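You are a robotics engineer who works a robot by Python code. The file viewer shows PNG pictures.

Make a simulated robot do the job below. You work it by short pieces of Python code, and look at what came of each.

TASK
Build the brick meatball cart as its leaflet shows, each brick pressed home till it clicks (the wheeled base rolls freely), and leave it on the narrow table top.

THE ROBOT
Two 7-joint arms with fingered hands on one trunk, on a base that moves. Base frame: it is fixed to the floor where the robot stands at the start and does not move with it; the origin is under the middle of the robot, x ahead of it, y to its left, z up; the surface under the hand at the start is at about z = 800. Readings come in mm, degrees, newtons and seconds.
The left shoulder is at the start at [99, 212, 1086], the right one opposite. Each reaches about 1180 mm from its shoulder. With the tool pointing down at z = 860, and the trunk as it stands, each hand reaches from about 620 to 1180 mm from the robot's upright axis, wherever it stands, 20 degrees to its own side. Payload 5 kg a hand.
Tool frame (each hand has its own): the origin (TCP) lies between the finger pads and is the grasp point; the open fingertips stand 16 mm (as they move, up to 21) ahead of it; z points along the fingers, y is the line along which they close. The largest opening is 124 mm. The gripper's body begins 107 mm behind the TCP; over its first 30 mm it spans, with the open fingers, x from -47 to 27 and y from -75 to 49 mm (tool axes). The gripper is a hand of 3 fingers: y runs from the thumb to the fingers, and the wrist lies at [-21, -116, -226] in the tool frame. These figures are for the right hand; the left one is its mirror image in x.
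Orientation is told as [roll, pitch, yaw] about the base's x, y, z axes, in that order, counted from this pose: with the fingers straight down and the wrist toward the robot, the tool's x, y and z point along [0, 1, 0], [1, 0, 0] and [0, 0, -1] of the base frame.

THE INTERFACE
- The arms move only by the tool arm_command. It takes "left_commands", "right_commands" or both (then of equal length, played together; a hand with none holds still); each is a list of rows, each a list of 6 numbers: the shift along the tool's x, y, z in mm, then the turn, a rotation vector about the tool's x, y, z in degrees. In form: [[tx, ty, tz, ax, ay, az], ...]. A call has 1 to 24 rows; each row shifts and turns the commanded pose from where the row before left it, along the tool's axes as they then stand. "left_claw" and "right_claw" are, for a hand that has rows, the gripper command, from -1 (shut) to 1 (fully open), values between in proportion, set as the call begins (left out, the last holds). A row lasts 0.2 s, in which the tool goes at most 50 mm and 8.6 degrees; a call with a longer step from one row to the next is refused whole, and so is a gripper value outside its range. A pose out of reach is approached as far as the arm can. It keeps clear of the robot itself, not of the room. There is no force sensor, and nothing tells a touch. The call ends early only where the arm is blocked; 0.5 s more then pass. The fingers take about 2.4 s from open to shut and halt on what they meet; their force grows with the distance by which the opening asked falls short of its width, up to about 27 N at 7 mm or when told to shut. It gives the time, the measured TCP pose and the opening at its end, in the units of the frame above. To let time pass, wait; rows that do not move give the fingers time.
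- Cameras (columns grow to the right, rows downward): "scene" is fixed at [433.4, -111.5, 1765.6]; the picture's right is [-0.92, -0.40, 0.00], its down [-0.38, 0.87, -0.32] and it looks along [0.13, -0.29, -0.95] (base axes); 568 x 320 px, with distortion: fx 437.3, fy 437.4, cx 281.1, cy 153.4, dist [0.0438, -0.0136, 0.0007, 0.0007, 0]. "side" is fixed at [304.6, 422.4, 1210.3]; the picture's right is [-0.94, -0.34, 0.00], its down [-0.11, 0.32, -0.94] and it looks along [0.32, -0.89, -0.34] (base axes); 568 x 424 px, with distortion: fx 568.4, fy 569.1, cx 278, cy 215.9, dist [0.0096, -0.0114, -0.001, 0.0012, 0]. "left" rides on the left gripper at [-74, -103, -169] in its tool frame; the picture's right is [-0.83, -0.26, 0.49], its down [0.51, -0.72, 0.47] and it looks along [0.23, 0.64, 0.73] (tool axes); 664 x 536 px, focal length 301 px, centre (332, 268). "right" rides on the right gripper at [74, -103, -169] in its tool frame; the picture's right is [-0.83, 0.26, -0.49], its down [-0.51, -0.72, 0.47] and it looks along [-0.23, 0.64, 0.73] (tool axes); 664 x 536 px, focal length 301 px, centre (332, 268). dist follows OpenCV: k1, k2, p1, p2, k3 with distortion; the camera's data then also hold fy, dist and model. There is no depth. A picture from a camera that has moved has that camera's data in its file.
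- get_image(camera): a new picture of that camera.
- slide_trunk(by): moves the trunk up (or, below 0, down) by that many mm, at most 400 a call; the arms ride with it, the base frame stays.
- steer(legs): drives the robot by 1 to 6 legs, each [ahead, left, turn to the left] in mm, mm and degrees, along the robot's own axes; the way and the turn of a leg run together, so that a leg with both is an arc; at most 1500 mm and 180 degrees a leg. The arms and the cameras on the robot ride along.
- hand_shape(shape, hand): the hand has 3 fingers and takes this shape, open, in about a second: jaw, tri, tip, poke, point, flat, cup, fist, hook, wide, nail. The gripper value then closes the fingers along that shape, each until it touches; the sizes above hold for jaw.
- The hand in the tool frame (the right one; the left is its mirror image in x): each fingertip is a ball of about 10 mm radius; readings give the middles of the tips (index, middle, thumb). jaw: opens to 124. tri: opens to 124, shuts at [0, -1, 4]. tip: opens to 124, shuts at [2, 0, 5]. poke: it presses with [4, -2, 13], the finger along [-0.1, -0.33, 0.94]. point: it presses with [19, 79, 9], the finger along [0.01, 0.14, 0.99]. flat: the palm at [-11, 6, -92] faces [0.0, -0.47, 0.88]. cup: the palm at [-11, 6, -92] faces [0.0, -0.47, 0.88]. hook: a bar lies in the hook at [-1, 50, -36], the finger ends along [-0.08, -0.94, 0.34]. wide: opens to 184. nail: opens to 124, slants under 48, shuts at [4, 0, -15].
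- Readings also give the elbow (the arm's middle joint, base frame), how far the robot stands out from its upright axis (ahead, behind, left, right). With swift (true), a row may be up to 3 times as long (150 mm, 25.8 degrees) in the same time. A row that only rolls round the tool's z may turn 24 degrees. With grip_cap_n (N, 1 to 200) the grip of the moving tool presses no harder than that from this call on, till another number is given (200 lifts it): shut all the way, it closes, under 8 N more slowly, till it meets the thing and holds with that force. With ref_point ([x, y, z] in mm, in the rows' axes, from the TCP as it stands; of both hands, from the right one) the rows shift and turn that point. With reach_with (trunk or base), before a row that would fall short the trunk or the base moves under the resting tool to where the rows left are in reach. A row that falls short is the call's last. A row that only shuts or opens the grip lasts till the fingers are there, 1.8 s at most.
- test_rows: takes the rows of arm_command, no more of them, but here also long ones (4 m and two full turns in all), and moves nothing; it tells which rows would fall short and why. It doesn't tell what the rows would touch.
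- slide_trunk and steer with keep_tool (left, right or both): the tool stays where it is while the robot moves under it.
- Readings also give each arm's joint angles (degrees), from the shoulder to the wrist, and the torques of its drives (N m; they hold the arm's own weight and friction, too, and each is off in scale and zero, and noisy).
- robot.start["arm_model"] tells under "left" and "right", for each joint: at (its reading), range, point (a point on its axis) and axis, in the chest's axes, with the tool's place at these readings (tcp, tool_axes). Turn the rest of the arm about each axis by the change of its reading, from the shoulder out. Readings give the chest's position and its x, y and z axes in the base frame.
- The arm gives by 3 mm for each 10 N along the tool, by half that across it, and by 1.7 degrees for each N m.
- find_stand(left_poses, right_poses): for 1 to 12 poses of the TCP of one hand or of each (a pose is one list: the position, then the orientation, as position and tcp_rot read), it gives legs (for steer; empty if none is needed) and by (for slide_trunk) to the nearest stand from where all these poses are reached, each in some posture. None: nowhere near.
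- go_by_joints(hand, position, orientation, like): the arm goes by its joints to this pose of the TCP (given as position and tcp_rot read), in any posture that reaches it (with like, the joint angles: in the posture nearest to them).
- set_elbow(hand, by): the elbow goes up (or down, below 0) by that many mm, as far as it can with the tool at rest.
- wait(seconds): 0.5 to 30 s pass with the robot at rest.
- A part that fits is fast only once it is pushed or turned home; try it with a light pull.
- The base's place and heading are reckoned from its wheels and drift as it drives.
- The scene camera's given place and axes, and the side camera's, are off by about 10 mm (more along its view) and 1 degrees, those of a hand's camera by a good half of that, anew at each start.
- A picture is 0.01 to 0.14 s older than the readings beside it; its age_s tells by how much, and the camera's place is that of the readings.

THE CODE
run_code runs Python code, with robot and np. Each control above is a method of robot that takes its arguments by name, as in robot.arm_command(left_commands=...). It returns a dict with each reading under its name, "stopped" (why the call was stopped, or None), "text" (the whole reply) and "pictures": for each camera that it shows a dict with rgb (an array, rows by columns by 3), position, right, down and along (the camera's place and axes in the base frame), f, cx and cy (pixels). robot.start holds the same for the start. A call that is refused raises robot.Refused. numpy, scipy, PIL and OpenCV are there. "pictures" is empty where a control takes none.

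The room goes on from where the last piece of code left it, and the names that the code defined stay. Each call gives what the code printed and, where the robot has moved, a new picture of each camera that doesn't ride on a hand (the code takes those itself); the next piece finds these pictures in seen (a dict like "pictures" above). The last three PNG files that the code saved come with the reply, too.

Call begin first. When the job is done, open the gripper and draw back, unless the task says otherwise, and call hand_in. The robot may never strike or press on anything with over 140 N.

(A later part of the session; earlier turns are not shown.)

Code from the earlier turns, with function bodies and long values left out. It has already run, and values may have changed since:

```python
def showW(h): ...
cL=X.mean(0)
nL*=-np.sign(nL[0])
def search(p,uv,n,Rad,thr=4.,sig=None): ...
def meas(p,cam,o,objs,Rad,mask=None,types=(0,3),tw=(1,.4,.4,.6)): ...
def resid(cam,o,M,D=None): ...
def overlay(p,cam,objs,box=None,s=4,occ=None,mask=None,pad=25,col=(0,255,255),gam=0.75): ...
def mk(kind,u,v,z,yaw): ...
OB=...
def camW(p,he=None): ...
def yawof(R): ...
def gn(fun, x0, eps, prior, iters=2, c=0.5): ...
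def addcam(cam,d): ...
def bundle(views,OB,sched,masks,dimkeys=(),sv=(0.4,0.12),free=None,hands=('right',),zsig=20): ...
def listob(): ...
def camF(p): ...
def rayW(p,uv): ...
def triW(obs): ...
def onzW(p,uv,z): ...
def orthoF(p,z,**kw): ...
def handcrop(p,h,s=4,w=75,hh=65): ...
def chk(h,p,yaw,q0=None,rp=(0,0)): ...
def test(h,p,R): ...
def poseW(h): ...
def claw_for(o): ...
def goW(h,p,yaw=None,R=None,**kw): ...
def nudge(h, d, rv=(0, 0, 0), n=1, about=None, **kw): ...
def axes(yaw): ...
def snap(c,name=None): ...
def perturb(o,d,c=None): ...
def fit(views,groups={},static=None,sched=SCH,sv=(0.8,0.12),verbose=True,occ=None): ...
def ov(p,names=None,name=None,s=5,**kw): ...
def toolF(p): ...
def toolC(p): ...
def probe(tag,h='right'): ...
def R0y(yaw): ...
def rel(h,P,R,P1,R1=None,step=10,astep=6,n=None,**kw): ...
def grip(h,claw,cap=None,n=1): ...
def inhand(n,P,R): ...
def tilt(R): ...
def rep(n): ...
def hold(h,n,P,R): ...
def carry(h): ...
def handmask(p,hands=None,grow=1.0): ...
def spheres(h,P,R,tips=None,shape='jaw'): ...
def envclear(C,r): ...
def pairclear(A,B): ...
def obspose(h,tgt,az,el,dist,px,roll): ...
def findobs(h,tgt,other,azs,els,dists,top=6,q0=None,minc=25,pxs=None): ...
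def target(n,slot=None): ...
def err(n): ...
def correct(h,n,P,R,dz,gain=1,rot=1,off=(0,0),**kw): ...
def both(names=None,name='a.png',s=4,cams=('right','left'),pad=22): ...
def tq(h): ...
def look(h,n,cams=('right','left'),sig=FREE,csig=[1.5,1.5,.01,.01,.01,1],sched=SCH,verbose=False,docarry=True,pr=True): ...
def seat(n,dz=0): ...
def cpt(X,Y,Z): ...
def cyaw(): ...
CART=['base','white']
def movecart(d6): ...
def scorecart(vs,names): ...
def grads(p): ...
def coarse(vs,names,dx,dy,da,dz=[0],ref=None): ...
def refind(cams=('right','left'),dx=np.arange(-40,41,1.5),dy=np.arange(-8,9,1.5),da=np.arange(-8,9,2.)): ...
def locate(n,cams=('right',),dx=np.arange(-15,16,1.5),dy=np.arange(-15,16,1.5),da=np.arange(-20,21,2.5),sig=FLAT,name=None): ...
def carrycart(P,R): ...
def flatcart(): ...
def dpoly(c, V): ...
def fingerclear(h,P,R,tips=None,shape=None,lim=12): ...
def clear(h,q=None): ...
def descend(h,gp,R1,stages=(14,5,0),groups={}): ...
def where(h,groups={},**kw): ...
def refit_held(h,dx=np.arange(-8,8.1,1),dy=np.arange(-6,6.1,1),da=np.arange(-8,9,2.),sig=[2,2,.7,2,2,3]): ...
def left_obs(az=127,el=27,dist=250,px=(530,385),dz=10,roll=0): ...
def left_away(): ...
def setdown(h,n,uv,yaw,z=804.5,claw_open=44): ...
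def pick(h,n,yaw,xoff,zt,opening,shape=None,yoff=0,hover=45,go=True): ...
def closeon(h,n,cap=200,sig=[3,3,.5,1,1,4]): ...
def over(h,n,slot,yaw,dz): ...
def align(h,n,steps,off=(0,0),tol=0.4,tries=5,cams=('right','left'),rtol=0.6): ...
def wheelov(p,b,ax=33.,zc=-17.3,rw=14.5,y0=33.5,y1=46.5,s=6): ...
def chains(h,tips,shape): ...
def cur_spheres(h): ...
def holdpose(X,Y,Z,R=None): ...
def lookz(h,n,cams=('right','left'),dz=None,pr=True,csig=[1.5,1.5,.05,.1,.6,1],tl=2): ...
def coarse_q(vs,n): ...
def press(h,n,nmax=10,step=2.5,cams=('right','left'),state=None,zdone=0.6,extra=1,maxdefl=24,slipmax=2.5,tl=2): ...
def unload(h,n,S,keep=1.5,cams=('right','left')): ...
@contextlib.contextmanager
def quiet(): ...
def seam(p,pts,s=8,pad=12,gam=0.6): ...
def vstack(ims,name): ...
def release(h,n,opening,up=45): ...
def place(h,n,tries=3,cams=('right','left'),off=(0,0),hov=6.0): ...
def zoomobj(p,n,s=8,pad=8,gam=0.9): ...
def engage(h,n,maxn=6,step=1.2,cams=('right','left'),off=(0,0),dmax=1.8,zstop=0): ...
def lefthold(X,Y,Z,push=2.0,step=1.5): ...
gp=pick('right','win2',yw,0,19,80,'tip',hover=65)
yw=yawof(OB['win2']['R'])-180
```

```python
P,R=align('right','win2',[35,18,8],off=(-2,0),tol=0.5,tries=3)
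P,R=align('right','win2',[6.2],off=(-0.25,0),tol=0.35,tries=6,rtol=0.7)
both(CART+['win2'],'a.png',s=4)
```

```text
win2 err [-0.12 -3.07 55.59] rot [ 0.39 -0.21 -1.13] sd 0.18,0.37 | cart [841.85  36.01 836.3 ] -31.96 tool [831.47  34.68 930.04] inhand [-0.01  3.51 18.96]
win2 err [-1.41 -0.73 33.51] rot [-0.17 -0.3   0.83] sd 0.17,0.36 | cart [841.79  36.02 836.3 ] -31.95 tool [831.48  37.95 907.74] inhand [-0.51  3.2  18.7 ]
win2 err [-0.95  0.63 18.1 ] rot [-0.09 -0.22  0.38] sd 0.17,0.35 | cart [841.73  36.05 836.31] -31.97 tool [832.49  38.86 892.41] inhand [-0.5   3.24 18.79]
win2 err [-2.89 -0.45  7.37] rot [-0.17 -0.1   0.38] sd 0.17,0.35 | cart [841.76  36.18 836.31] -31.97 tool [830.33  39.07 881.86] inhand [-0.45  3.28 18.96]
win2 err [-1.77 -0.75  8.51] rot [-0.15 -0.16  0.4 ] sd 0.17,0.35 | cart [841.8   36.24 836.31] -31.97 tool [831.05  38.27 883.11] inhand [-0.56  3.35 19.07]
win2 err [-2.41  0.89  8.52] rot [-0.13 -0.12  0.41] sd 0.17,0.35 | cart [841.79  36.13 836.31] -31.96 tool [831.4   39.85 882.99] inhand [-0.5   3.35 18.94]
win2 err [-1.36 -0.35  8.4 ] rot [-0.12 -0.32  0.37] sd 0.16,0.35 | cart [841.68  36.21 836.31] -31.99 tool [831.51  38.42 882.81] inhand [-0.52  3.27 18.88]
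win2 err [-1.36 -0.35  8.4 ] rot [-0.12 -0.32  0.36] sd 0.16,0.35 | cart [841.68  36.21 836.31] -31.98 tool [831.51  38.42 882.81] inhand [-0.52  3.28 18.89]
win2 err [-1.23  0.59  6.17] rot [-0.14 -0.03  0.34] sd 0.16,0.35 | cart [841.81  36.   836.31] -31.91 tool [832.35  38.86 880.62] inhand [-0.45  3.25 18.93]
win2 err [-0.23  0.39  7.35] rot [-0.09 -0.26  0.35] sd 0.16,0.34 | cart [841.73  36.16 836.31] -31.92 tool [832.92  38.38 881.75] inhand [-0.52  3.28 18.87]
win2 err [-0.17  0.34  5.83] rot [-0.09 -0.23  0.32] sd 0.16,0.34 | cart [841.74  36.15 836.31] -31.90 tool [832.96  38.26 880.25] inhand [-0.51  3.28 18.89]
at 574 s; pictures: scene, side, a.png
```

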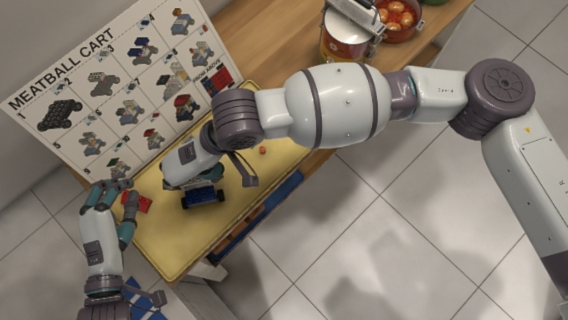

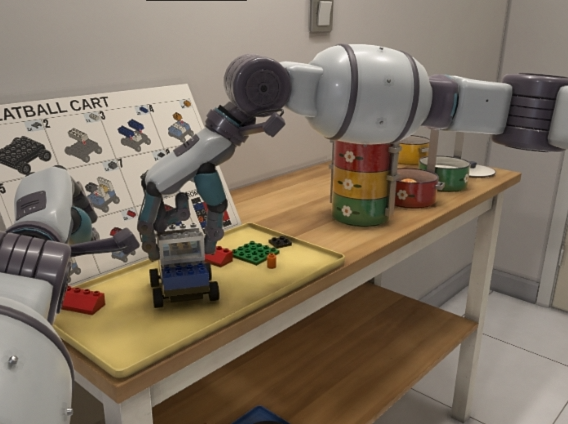

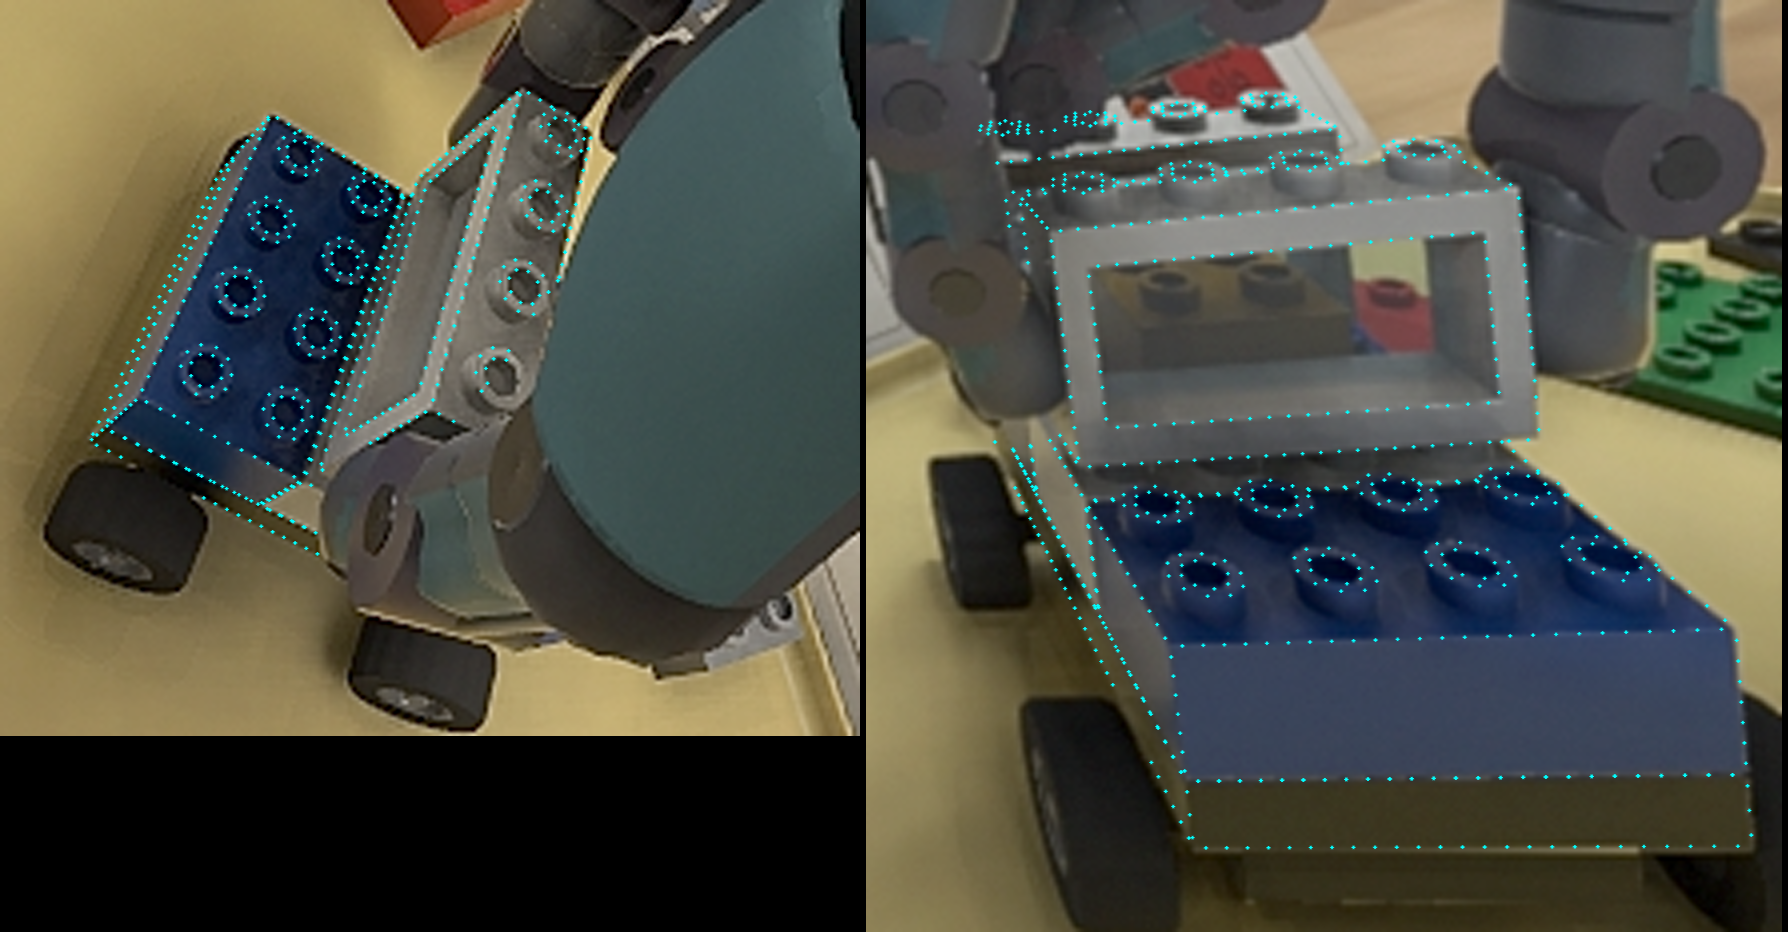

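```python
ok=place('right','win2');print(ok)
both(CART+['win2'],'a.png',s=4)
```

```text
win2 err [-0.22  0.23  4.65] rot [-0.15 -0.14  0.28] sd 0.16,0.34 | cart [841.79  36.06 836.31] -31.87 tool [832.98  38.13 879.04] inhand [-0.47  3.22 18.86]
win2 err [ 0.18 -0.03  3.79] rot [-0.18 -0.11 -0.07] sd 0.16,0.34 | cart [841.63  36.67 836.31] -31.49 tool [832.99  38.28 878.2 ] inhand [-0.47  3.22 18.88]
win2 err [ 0.21 -0.07  3.66] rot [-0.1  -0.24 -0.1 ] sd 0.17,0.35 | cart [841.33  36.68 836.31] -31.38 tool [832.45  38.05 878.08] inhand [-0.57  3.48 18.89]
win2 err [ 0.23 -0.03  3.47] rot [-0.04 -0.2  -0.03] sd 0.16,0.34 | cart [841.88  36.3  836.31] -31.43 tool [833.04  37.72 877.71] inhand [-0.59  3.42 18.72]
  engaged: defl 2.4
  captured
True
at 576 s; pictures: scene, side, a.png
```

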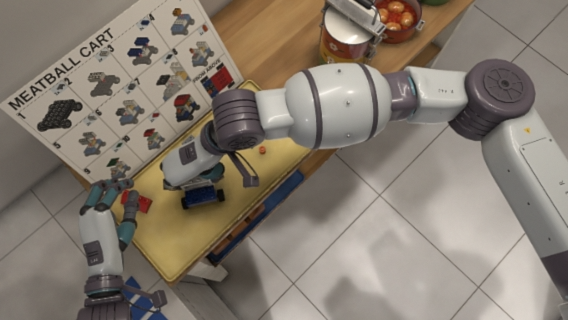

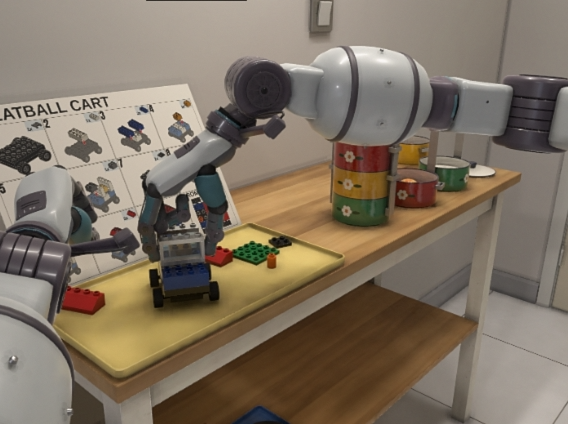

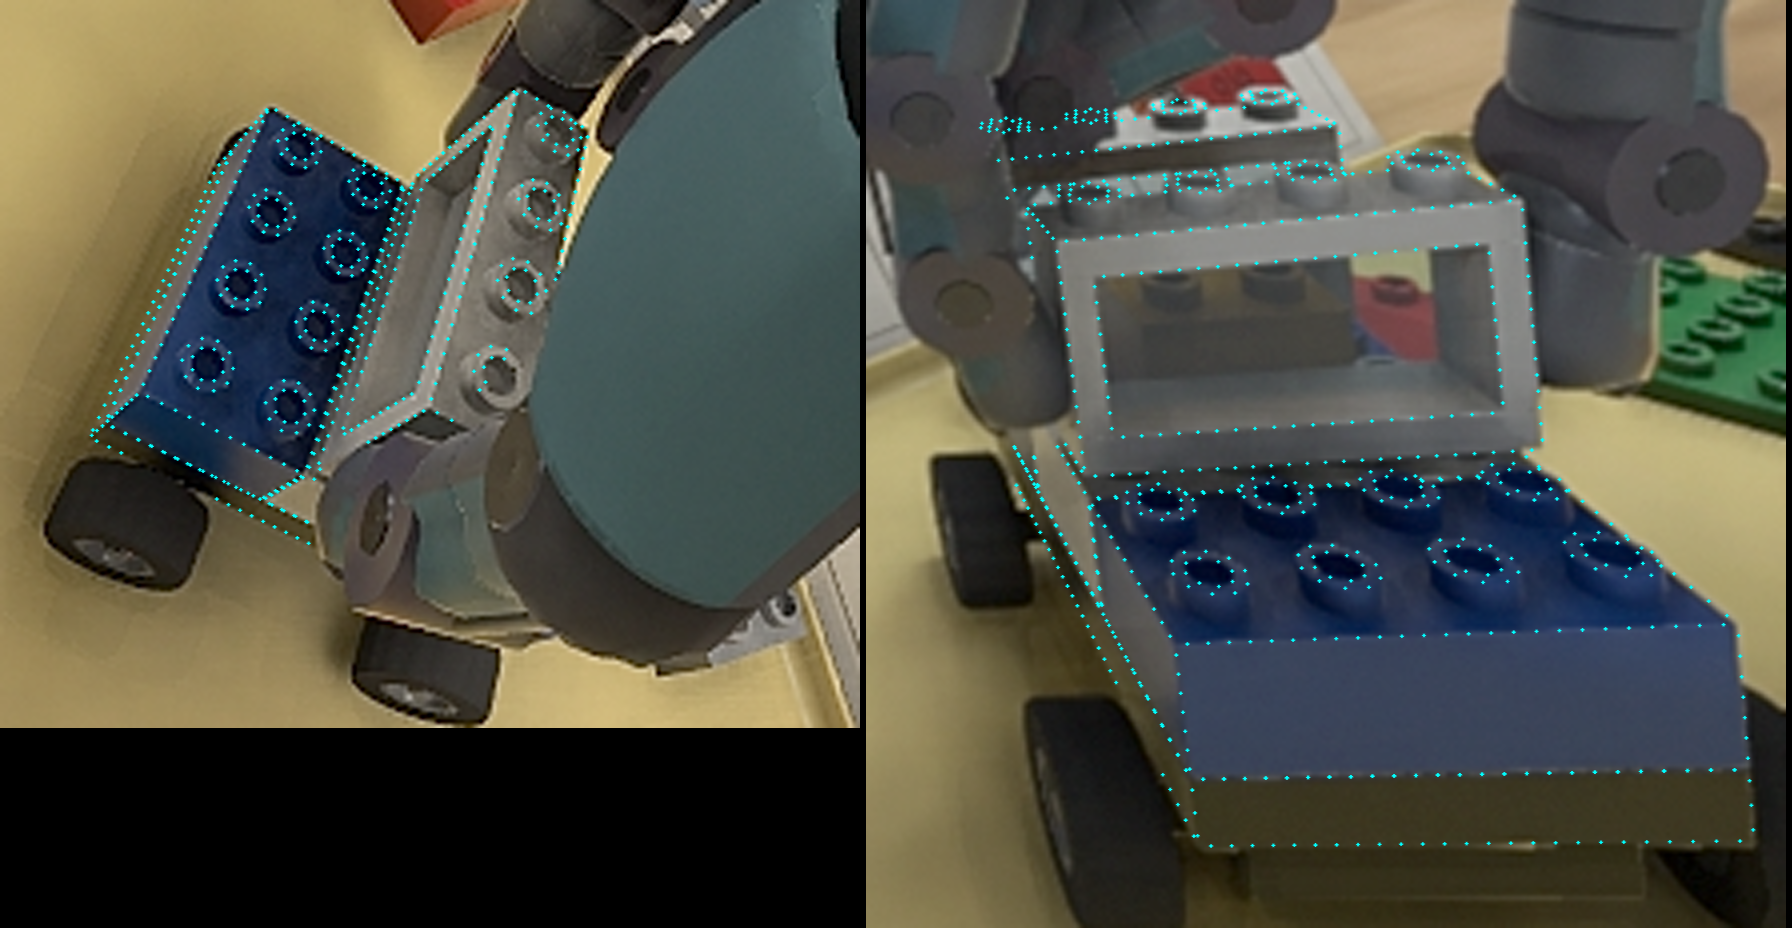

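```python
S=press('right','win2',nmax=8,step=2.0,zdone=0.8,extra=1,maxdefl=14)
both(CART+['win2'],'a.png',s=4)
```

```text
win2 z 3.40 xy [ 0.07 -0.02] rot [ 0.1  -0.11 -0.04] sd 0.09 | cart [841.83  36.29 836.31] -31.39 tilt [-0.   -0.01] tool [832.98  37.78 877.44] [-0.46  3.37 18.52]
     defl 1.8 dtq 0.5 [[-0.5, 40.8, 5.1], [-1.1, -35.4, 3.4]]
win2 z 3.13 xy [ 0.07 -0.02] rot [ 0.22  0.05 -0.07] sd 0.10 | cart [841.24  36.66 836.31] -31.33 tilt [-0.   -0.01] tool [832.35  38.04 877.04] [-0.44  3.44 18.4 ]
     defl 3.3 dtq -4.4 [[-0.5, 40.8, 5.1], [-1.1, -35.4, 3.4]]
win2 z 0.84 xy [ 0.01 -0.  ] rot [ 0.18  0.23 -0.07] sd 0.10 | cart [840.95  36.91 836.31] -31.36 tilt [-0.   -0.01] tool [832.18  38.48 874.79] [-0.35  3.25 18.44]
     defl 3.1 dtq -2.6 [[-0.5, 40.8, 5.1], [-1.1, -35.4, 3.4]]
win2 z 0.19 xy [-0.   -0.02] rot [ 0.11  0.73 -0.03] sd 0.10 | cart [840.87  36.74 836.31] -31.31 tilt [-0.   -0.01] tool [832.05  38.   873.85] [-0.22  3.47 18.16]
     defl 4.2 dtq -5.7 [[-0.5, 40.8, 5.1], [-1.1, -35.4, 3.4]]
win2 z 0.21 xy [-0.02 -0.02] rot [ 0.09  0.73 -0.05] sd 0.10 | cart [841.4   36.35 836.31] -31.34 tilt [-0.   -0.01] tool [832.65  37.78 873.72] [-0.23  3.29 18.01]
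     defl 6.0 dtq -8.7 [[-0.5, 40.8, 5.1], [-1.1, -35.4, 3.4]]
at 578 s; pictures: scene, side, a.png
```

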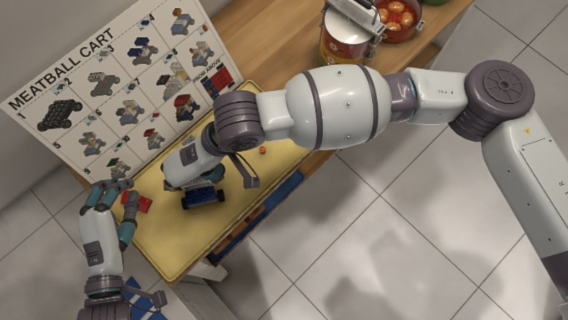

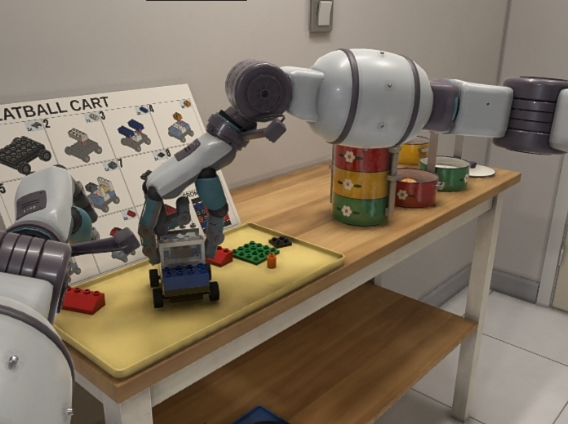

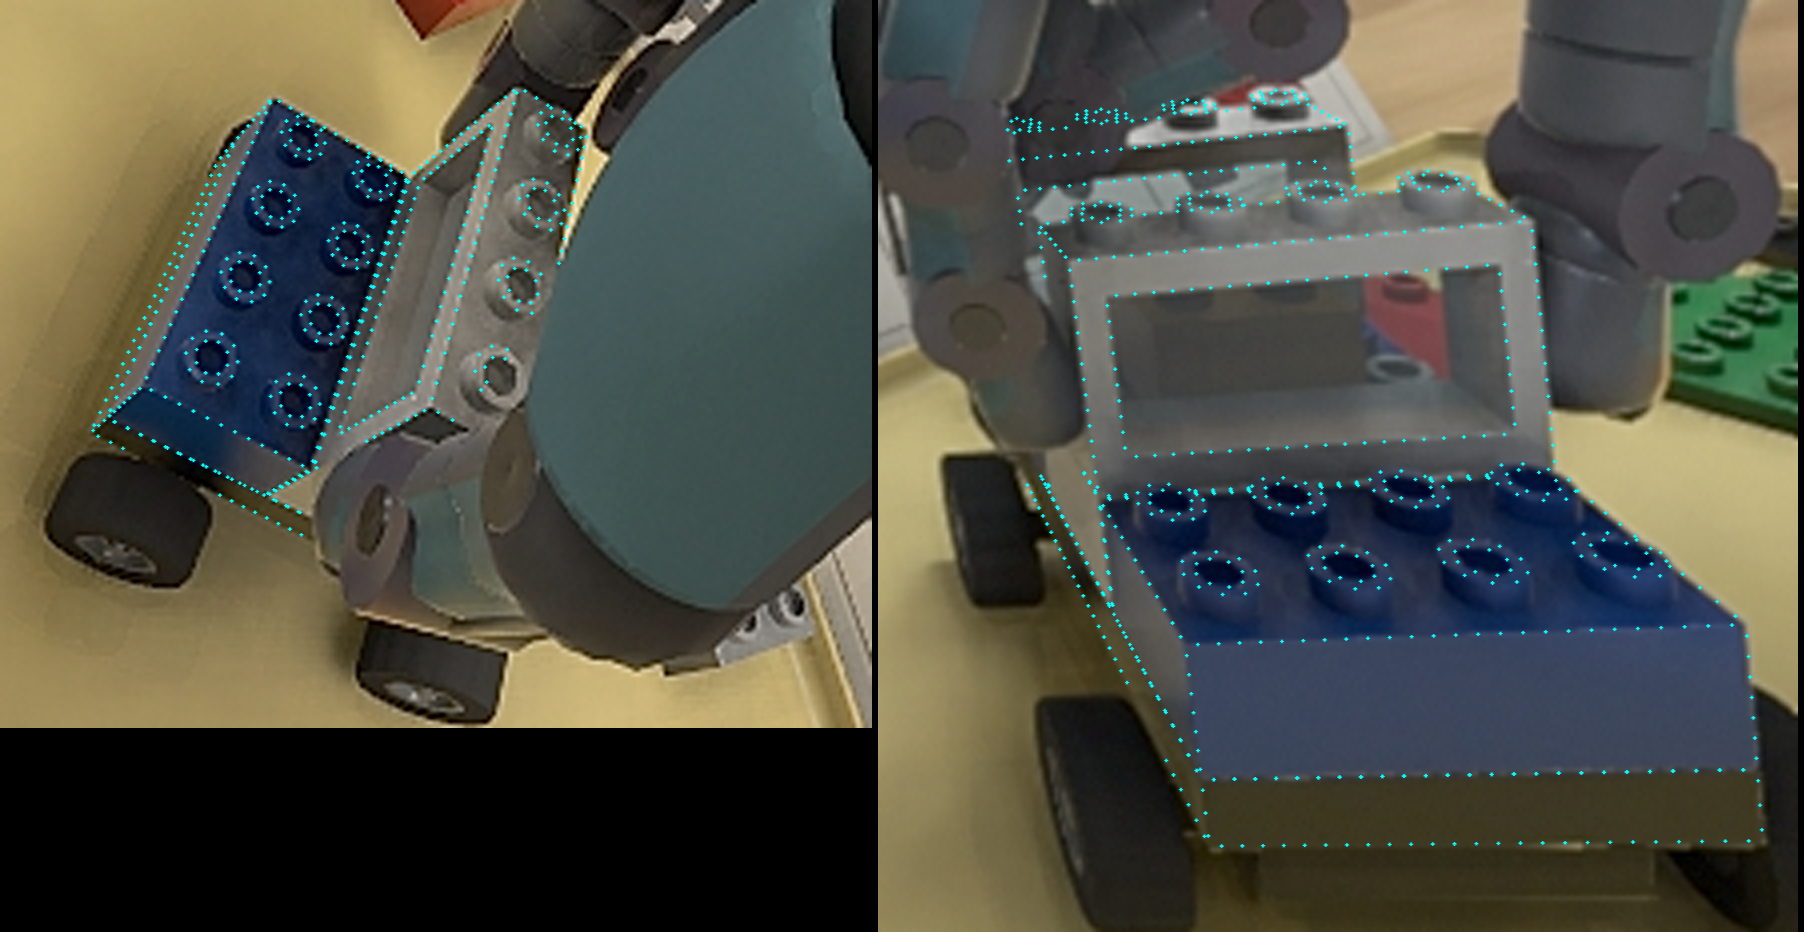

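```python
S=press('right','win2',nmax=2,step=2.0,state=S,zdone=0.8,extra=5,maxdefl=14)
S['pre']=2.4
unload('right','win2',S)
release('right','win2',82,up=50)
both(CART,'a.png',s=4)
```

```text
win2 z 0.11 xy [-0.02 -0.03] rot [ 0.14  0.67 -0.05] sd 0.10 | cart [841.25  36.48 836.31] -31.31 tilt [-0.   -0.01] tool [832.38  37.8  873.57] [-0.26  3.42 17.95]
     defl 7.9 dtq -10.1 [[-0.5, 40.8, 5.1], [-1.1, -35.4, 3.4]]
win2 z 0.10 xy [-0.02 -0.03] rot [ 0.05  0.67 -0.03] sd 0.10 | cart [840.82  37.01 836.31] -31.37 tilt [-0.   -0.01] tool [831.86  38.35 873.35] [-0.33  3.46 17.75]
     defl 9.7 dtq -16.7 [[-0.5, 40.8, 5.1], [-1.1, -35.4, 3.4]]
win2 z 0.16 xy [-0.01 -0.01] rot [ 0.01  0.65 -0.  ] sd 0.10 | cart [841.91  36.35 836.31] -31.41 tilt [-0.01 -0.01] tool [833.52  37.77 874.35] [ 0.05  3.23 18.66]
 grip 83.0 [[0.5, 51.4, 5.1], [-12.2, -3.5, -58.0], [0.1, -52.1, 4.0]]
win2 err [ 0.08 -0.02  0.05] rot [0.02 0.35 0.01] sd 0.17,0.38 | cart [841.84  36.31 836.3 ] -31.44 tool [833.11  37.77 921.7 ]
at 583 s; pictures: scene, side, a.png
```

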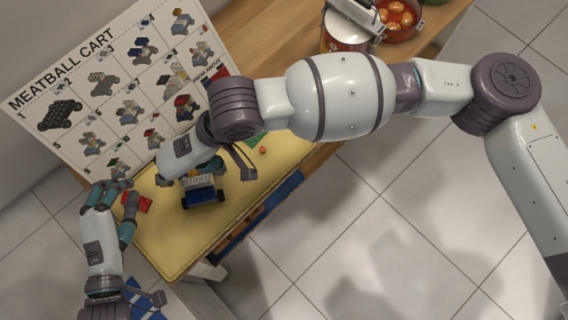

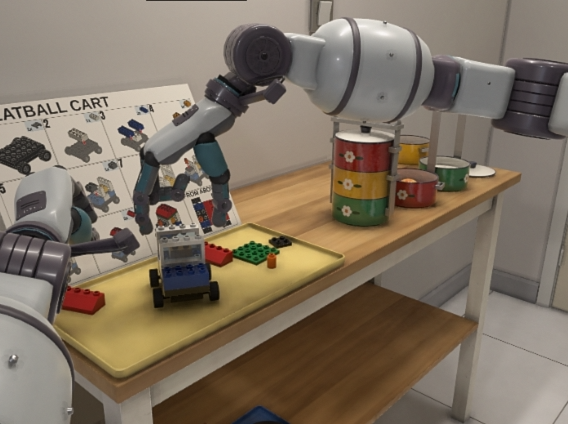

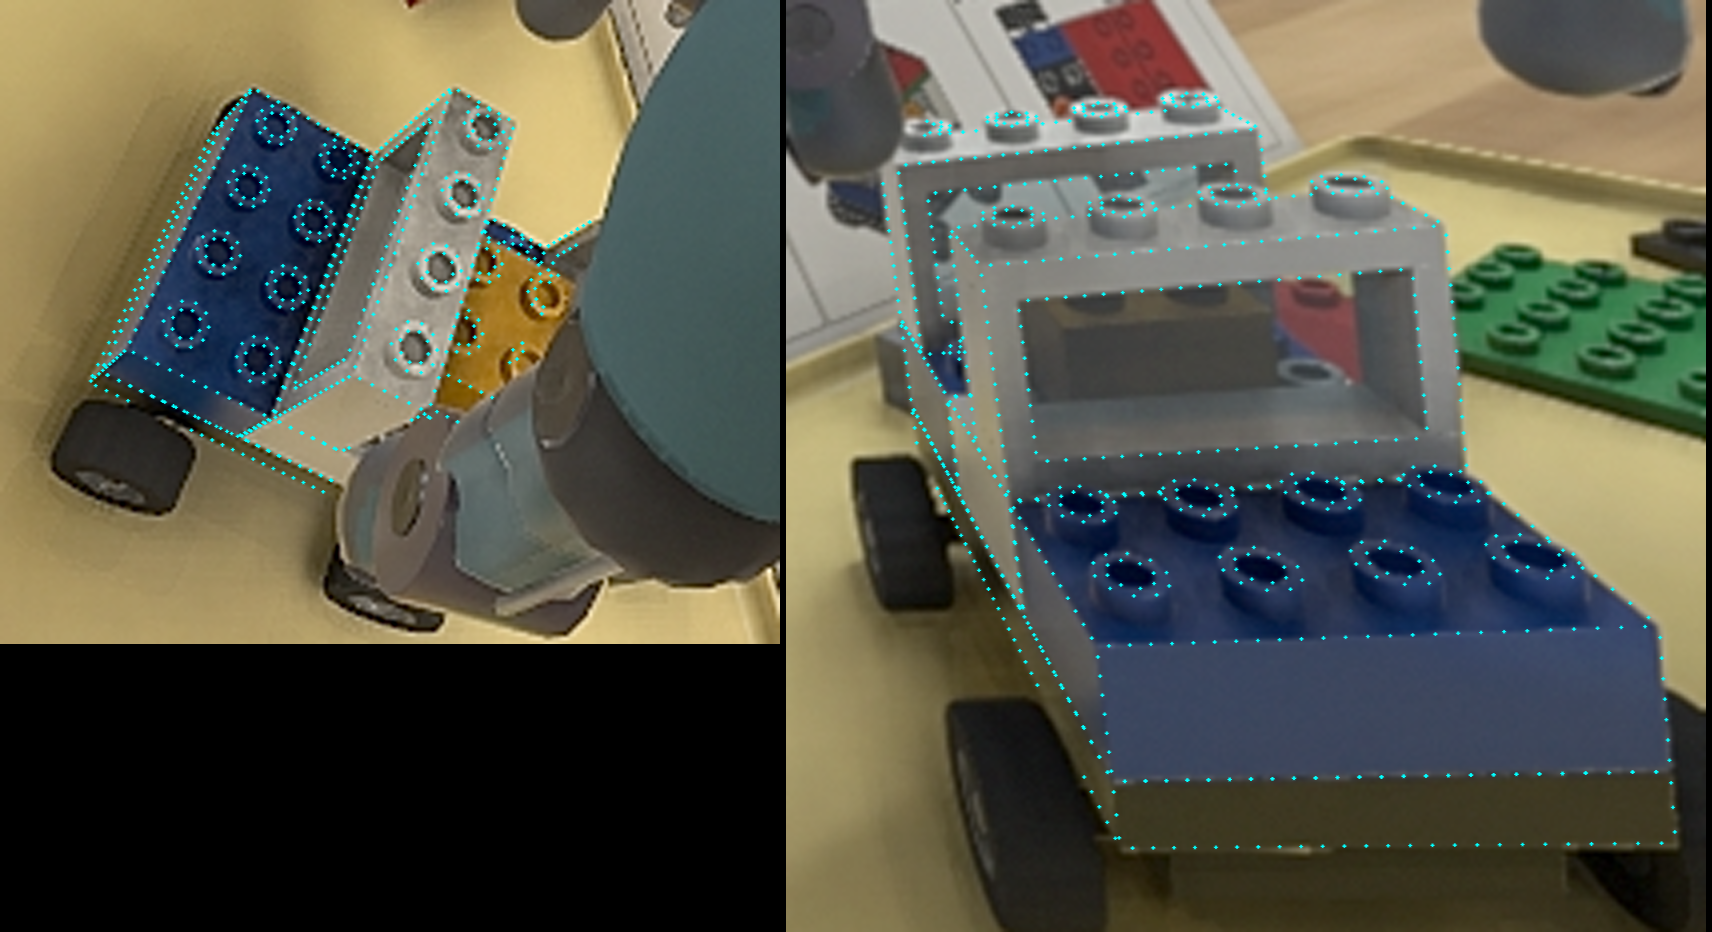

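```python
print(cL,nL)
r_=chk('right',[932,-13,827],92.3);print(r_)
print(chk('right',[932,-13,900],92.3))
```

```text
[1035.75    6.98  911.77] [-0.86 -0.    0.51]
right [932, -13, 827] 92.3 [114.  16. -65.  49. 100. -81. -64.] err 0.0 margin 34 elb [ 557. -311. 1006.] [72. 99.]
[114.04  16.3  -65.49  49.1  100.36 -80.89 -63.79]
right [932, -13, 900] 92.3 [119.  16. -66.  49. 103. -84. -61.] err 0.0 margin 31 elb [ 563. -312. 1046.] [ 89. 154.]
[119.01  16.36 -65.82  49.11 102.62 -84.1  -61.16]
at 583 s; pictures: none, as the robot has not moved
```

```python
nudge('right',[0,0,25],n=2)
goW('right',[900,0,945],75)
grip('right',claw_for(46),200,2)
gp=pick('right','grey',92.3,-3,22.3,46,'tip',hover=70)
yw=90+((yawof(OB['grey']['R'])+45)%90-45);print(yw)
both(['grey','red2'],'a.png',cams=('right',))
```

```text
grip 45.5 [[-1.2, 32.1, 5.1], [-13.3, -5.0, -57.2], [0.2, -33.9, 2.9]]
 grip 45.4 [[-1.2, 32.1, 5.1], [-13.3, -5.0, -57.2], [0.2, -33.9, 2.9]]
right t 588.9 W [932.93 -14.29 887.7 ] [ 0.2  0.1 92.5] open 45.4 q [121, 17, -72, 49, 108, -81, -62] elb [ 563. -318. 1054.]
 coarse grey [0. 0. 0. 0.] 607.0 381.0
 fit {'grey': ['140:0.12']}
   grey d [-0.12 -0.1  -0.    0.    0.    0.11] sd [0.13 0.14 0.01 0.01 0.01 0.51]
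   dv [[-0.6, -2.05, 0.01, -0.07, -0.09, -0.16]]
  grey [931.88 -12.97 804.46] yaw 2.39 tilt [0. 0.]
  clear: thumb0:grey 7.1,red2 5.6,floor 8.4 | thumb1:red2 7.7 | thumb2:red2 10.5 | index0:grey 6.3,floor 7.2 | index1:grey 11.8 | middle0:floor 69.5
92.3919780810958
at 589 s; pictures: scene, side, a.png
```

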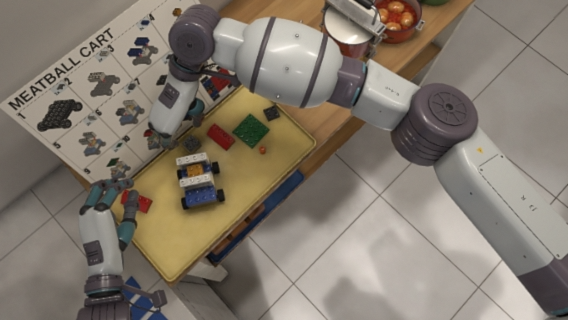

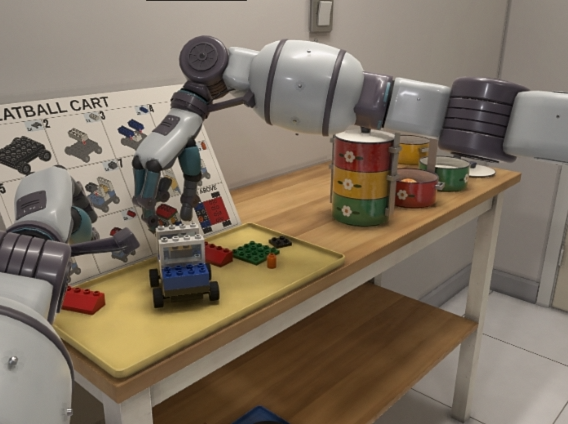

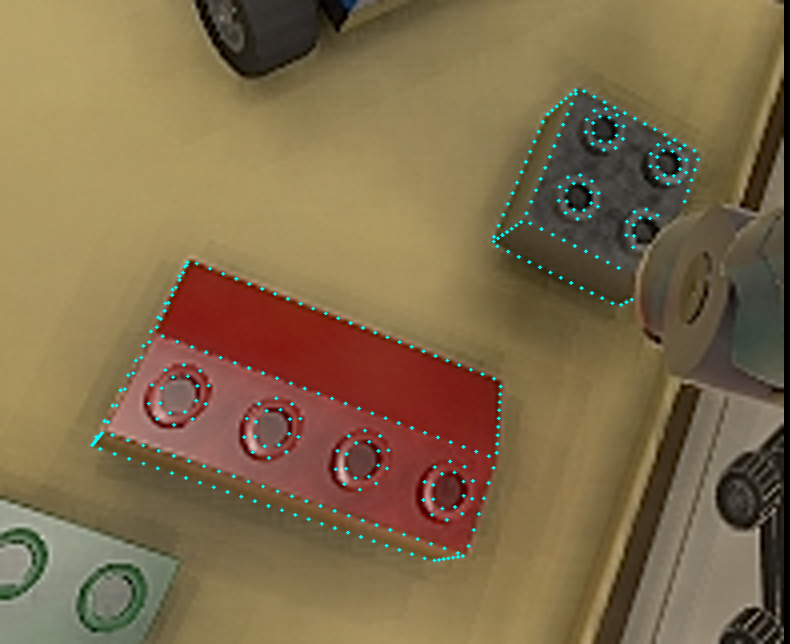

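```python
P,R=descend('right',gp,R0y(yw),stages=(25,8,0))
closeon('right','grey')
nudge('right',[0,0,20],n=4);nudge('right',[0,0,105],n=5)
refit_held('right',dx=[-1,0,1],dy=[-1,0,1],da=[0])
both(['grey'],'a.png',cams=('right',),s=5,pad=40)
```

```text
at [935.18 -12.94 825.91] [-0.29 -0.24 92.28] want [934.87 -12.85 826.76] [ 68. 108.]
 grip 28.3 [[2.2, 22.7, 5.4], [-13.0, -4.0, -62.1], [-0.6, -26.3, 3.2]]
 grip 24.0 [[2.0, 19.8, 5.6], [-12.4, -2.4, -69.5], [-0.3, -25.2, 2.8]]
 coarse grey [ 0. -1.  0.  2.] 551.0 172.0
 fit {'grey': ['127:0.14']}
   p d [ 0.33 -0.36 -0.04 -0.03 -0.17 -0.15] sd [0.24 0.42 0.46 0.66 0.52 0.43]
   dv [[-0.54, -0.91, -0.64, -0.15, -0.01, -0.14]]
  grey [932.26 -14.34 804.43] yaw 4.24 tilt [-0.04 -0.18]
  inhand [ 3.17 -1.35 21.89]
 coarse grey [0. 1. 0. 0.] 571.0 427.0
 fit {'grey': ['119:0.15']}
   p d [ 0.01 -0.6  -0.2  -0.17  0.13 -0.6 ] sd [0.27 0.51 0.59 0.81 0.58 0.44]
   dv [[-0.42, 0.05, 0.72, -0.12, 0.07, -0.15]]
  grey [930.83 -13.54 930.34] yaw 3.63 tilt [-0.19  0.03]
  inhand [ 3.22 -0.95 22.11]
at 597 s; pictures: scene, side, a.png
```

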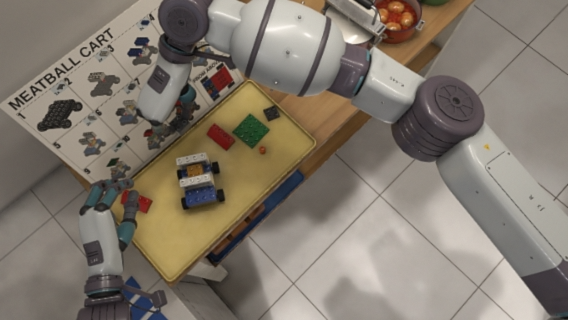

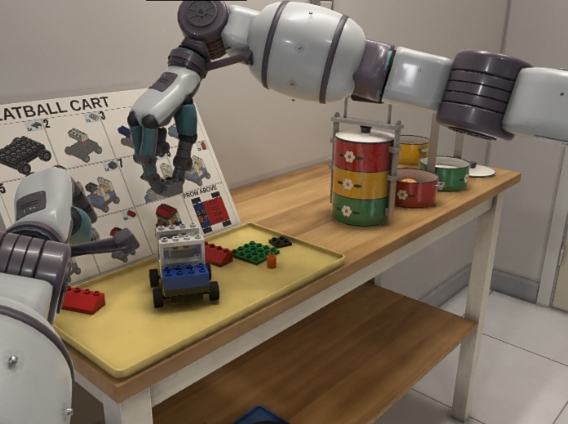

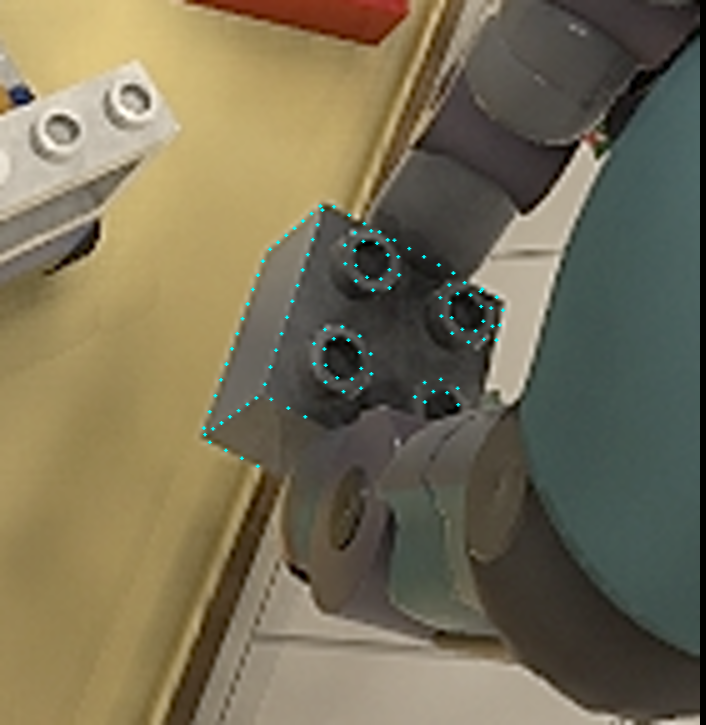

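```python
goW('right',[850,40,955],70)
over('right','grey','grey',cyaw()-1,58)
P,R=align('right','grey',[45,25,12],off=(-2.5,0),tol=0.7,tries=2)
fingerclear('right',P,R)
both(CART+['grey'],'a.png',s=4)
```

```text
right t 598.8 W [818.71  53.33 936.2 ] [ 0.   0.2 57.6] open 23.9 q [126, 30, -81, 90, 88, -62, 4] elb [ 529. -416. 1095.]
[132. 200.]
grey err [-1.61  0.69 60.35] rot [-0.85  0.36  0.11] sd 0.23,0.39 | cart [841.8   36.18 836.3 ] -31.45 tool [817.1   53.74 937.56] inhand [ 3.35 -1.4  21.72]
grey err [-3.2  -0.36 44.65] rot [-0.42  1.09 -3.21] sd 0.23,0.37 | cart [841.77  36.23 836.3 ] -31.47 tool [816.11  52.73 921.82] inhand [ 4.69 -1.21 21.66]
grey err [-1.51  0.73 25.77] rot [ 0.23 -0.33  0.55] sd 0.22,0.39 | cart [841.7  36.2 836.3] -31.45 tool [817.15  53.21 902.91] inhand [ 4.2  -1.27 21.52]
grey err [-1.81 -0.49 11.62] rot [ 0.34 -0.26  0.63] sd 0.22,0.39 | cart [841.7   36.23 836.3 ] -31.46 tool [816.14  52.24 888.87] inhand [ 4.18 -1.14 21.64]
  clear: thumb0:win2 3.2,grey -3.7,floor 70.4 | thumb1:win2 1.9,grey 4.7 | thumb2:win2 5.9 | index0:win2 6.5,grey -4.1,floor 69.2 | index1:win2 6.3,grey 2.1 | index2:win2 8.9,grey 11.7 | middle0:floor 146.0
at 601 s; pictures: scene, side, a.png
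```

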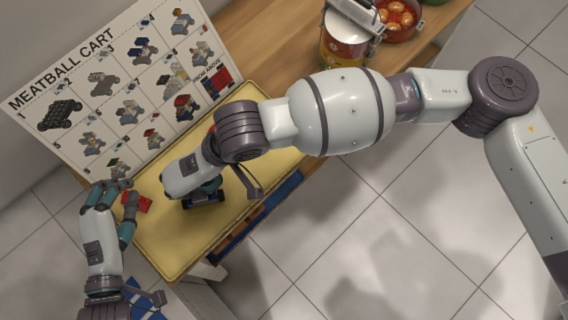

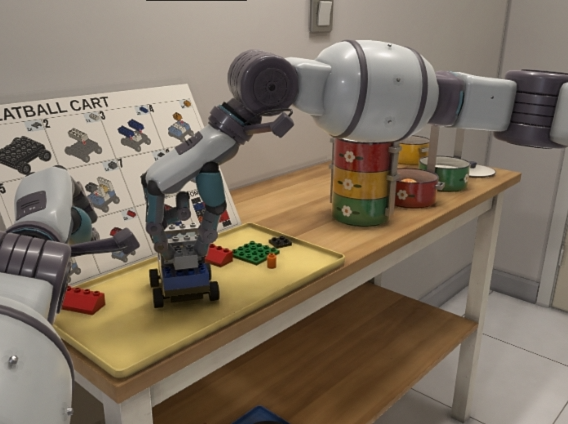

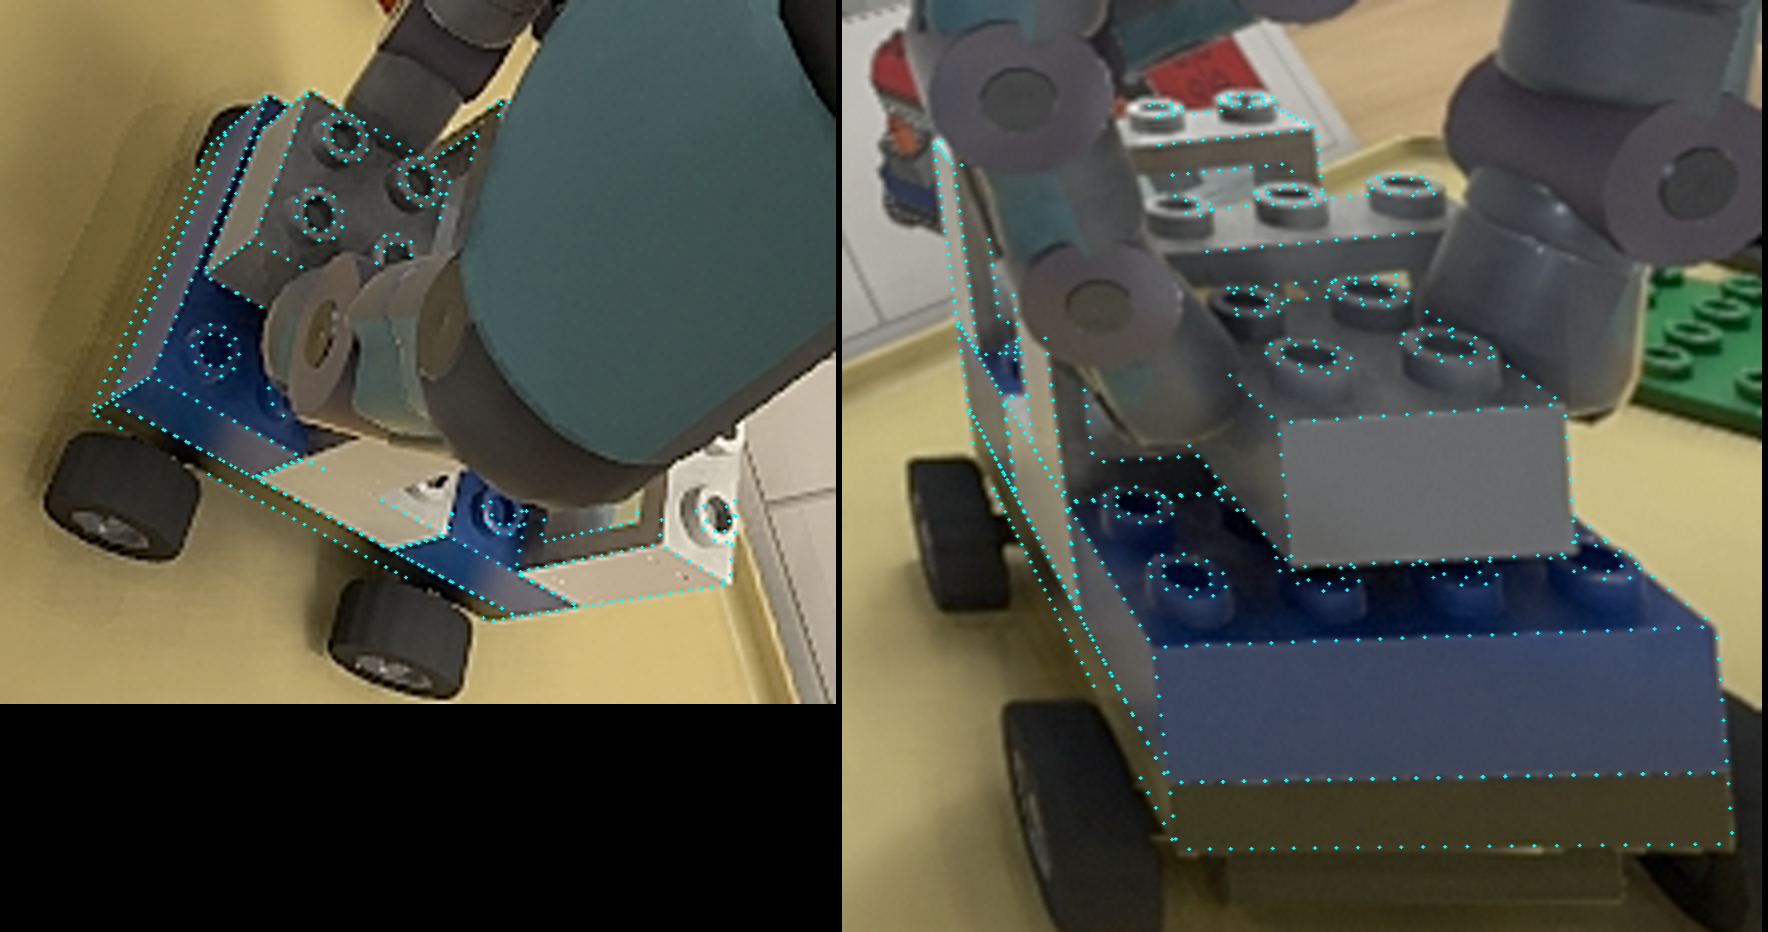

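```python
P,R=align('right','grey',[6.5],off=(-0.3,0),tol=0.35,tries=6,rtol=0.7)
ok=place('right','grey');print(ok)
both(CART+['grey'],'a.png',s=4)
```

```text
grey err [-1.81 -0.5  11.61] rot [ 0.31 -0.26  0.62] sd 0.22,0.39 | cart [841.7   36.22 836.3 ] -31.46 tool [816.15  52.23 888.87] inhand [ 4.18 -1.15 21.64]
grey err [-0.42  0.64  6.06] rot [ 0.2  -0.35  0.65] sd 0.21,0.38 | cart [841.74  36.17 836.31] -31.46 tool [818.05  52.5  883.23] inhand [ 4.19 -1.2  21.56]
grey err [-0.71 -0.3   6.34] rot [ 0.29 -0.38  0.65] sd 0.21,0.38 | cart [841.67  36.28 836.31] -31.48 tool [817.14  51.92 883.64] inhand [ 4.15 -1.13 21.69]
grey err [-0.03 -0.59  6.5 ] rot [ 0.11 -0.29  0.58] sd 0.21,0.39 | cart [841.63  36.32 836.31] -31.48 tool [817.61  51.39 883.79] inhand [ 4.2  -1.19 21.68]
grey err [-0.8   0.52  7.54] rot [ 0.24 -0.39  0.71] sd 0.21,0.40 | cart [841.69  36.3  836.31] -31.50 tool [817.65  52.75 884.68] inhand [ 4.24 -1.25 21.51]
grey err [0.32 0.33 6.45] rot [ 0.21 -0.33  0.7 ] sd 0.21,0.39 | cart [841.63  36.28 836.31] -31.50 tool [818.35  52.   883.63] inhand [ 4.15 -1.23 21.55]
grey err [-0.11 -0.61  7.54] rot [ 0.82 -0.9   2.43] sd 0.22,0.41 | cart [841.78  36.28 836.31] -31.49 tool [817.05  51.94 884.88] inhand [ 3.38 -1.37 21.73]
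grey err [-0.38 -0.12  6.48] rot [-0.13 -0.12  1.02] sd 0.21,0.38 | cart [841.73  36.28 836.31] -31.52 tool [817.38  52.56 883.92] inhand [ 3.36 -1.37 21.88]
grey err [-0.7  -0.35  5.44] rot [-0.1  -0.1   1.09] sd 0.21,0.39 | cart [842.75  35.63 836.31] -31.50 tool [818.04  51.88 882.8 ] inhand [ 3.39 -1.36 21.8 ]
grey err [-0.7  -0.36  4.32] rot [-0.25 -0.2   1.02] sd 0.21,0.40 | cart [842.89  35.53 836.32] -31.50 tool [818.21  51.85 881.63] inhand [ 3.37 -1.46 21.75]
grey err [-0.1   0.04  3.32] rot [-0.8   0.47  0.22] sd 0.21,0.38 | cart [842.21  35.85 836.32] -31.19 tool [818.45  52.12 880.39] inhand [ 3.58 -1.66 21.51]
grey err [-0.1   0.    3.11] rot [-0.51  0.69  0.21] sd 0.21,0.40 | cart [841.86  36.09 836.32] -31.13 tool [818.05  52.12 880.08] inhand [ 3.68 -1.52 21.4 ]
grey err [-0.13  0.01  3.09] rot [-0.51  0.78  0.15] sd 0.21,0.40 | cart [841.95  36.07 836.32] -31.10 tool [818.21  52.17 880.03] inhand [ 3.72 -1.62 21.38]
  engaged: defl 2.6
  captured
True
at 607 s; pictures: scene, side, a.png
```

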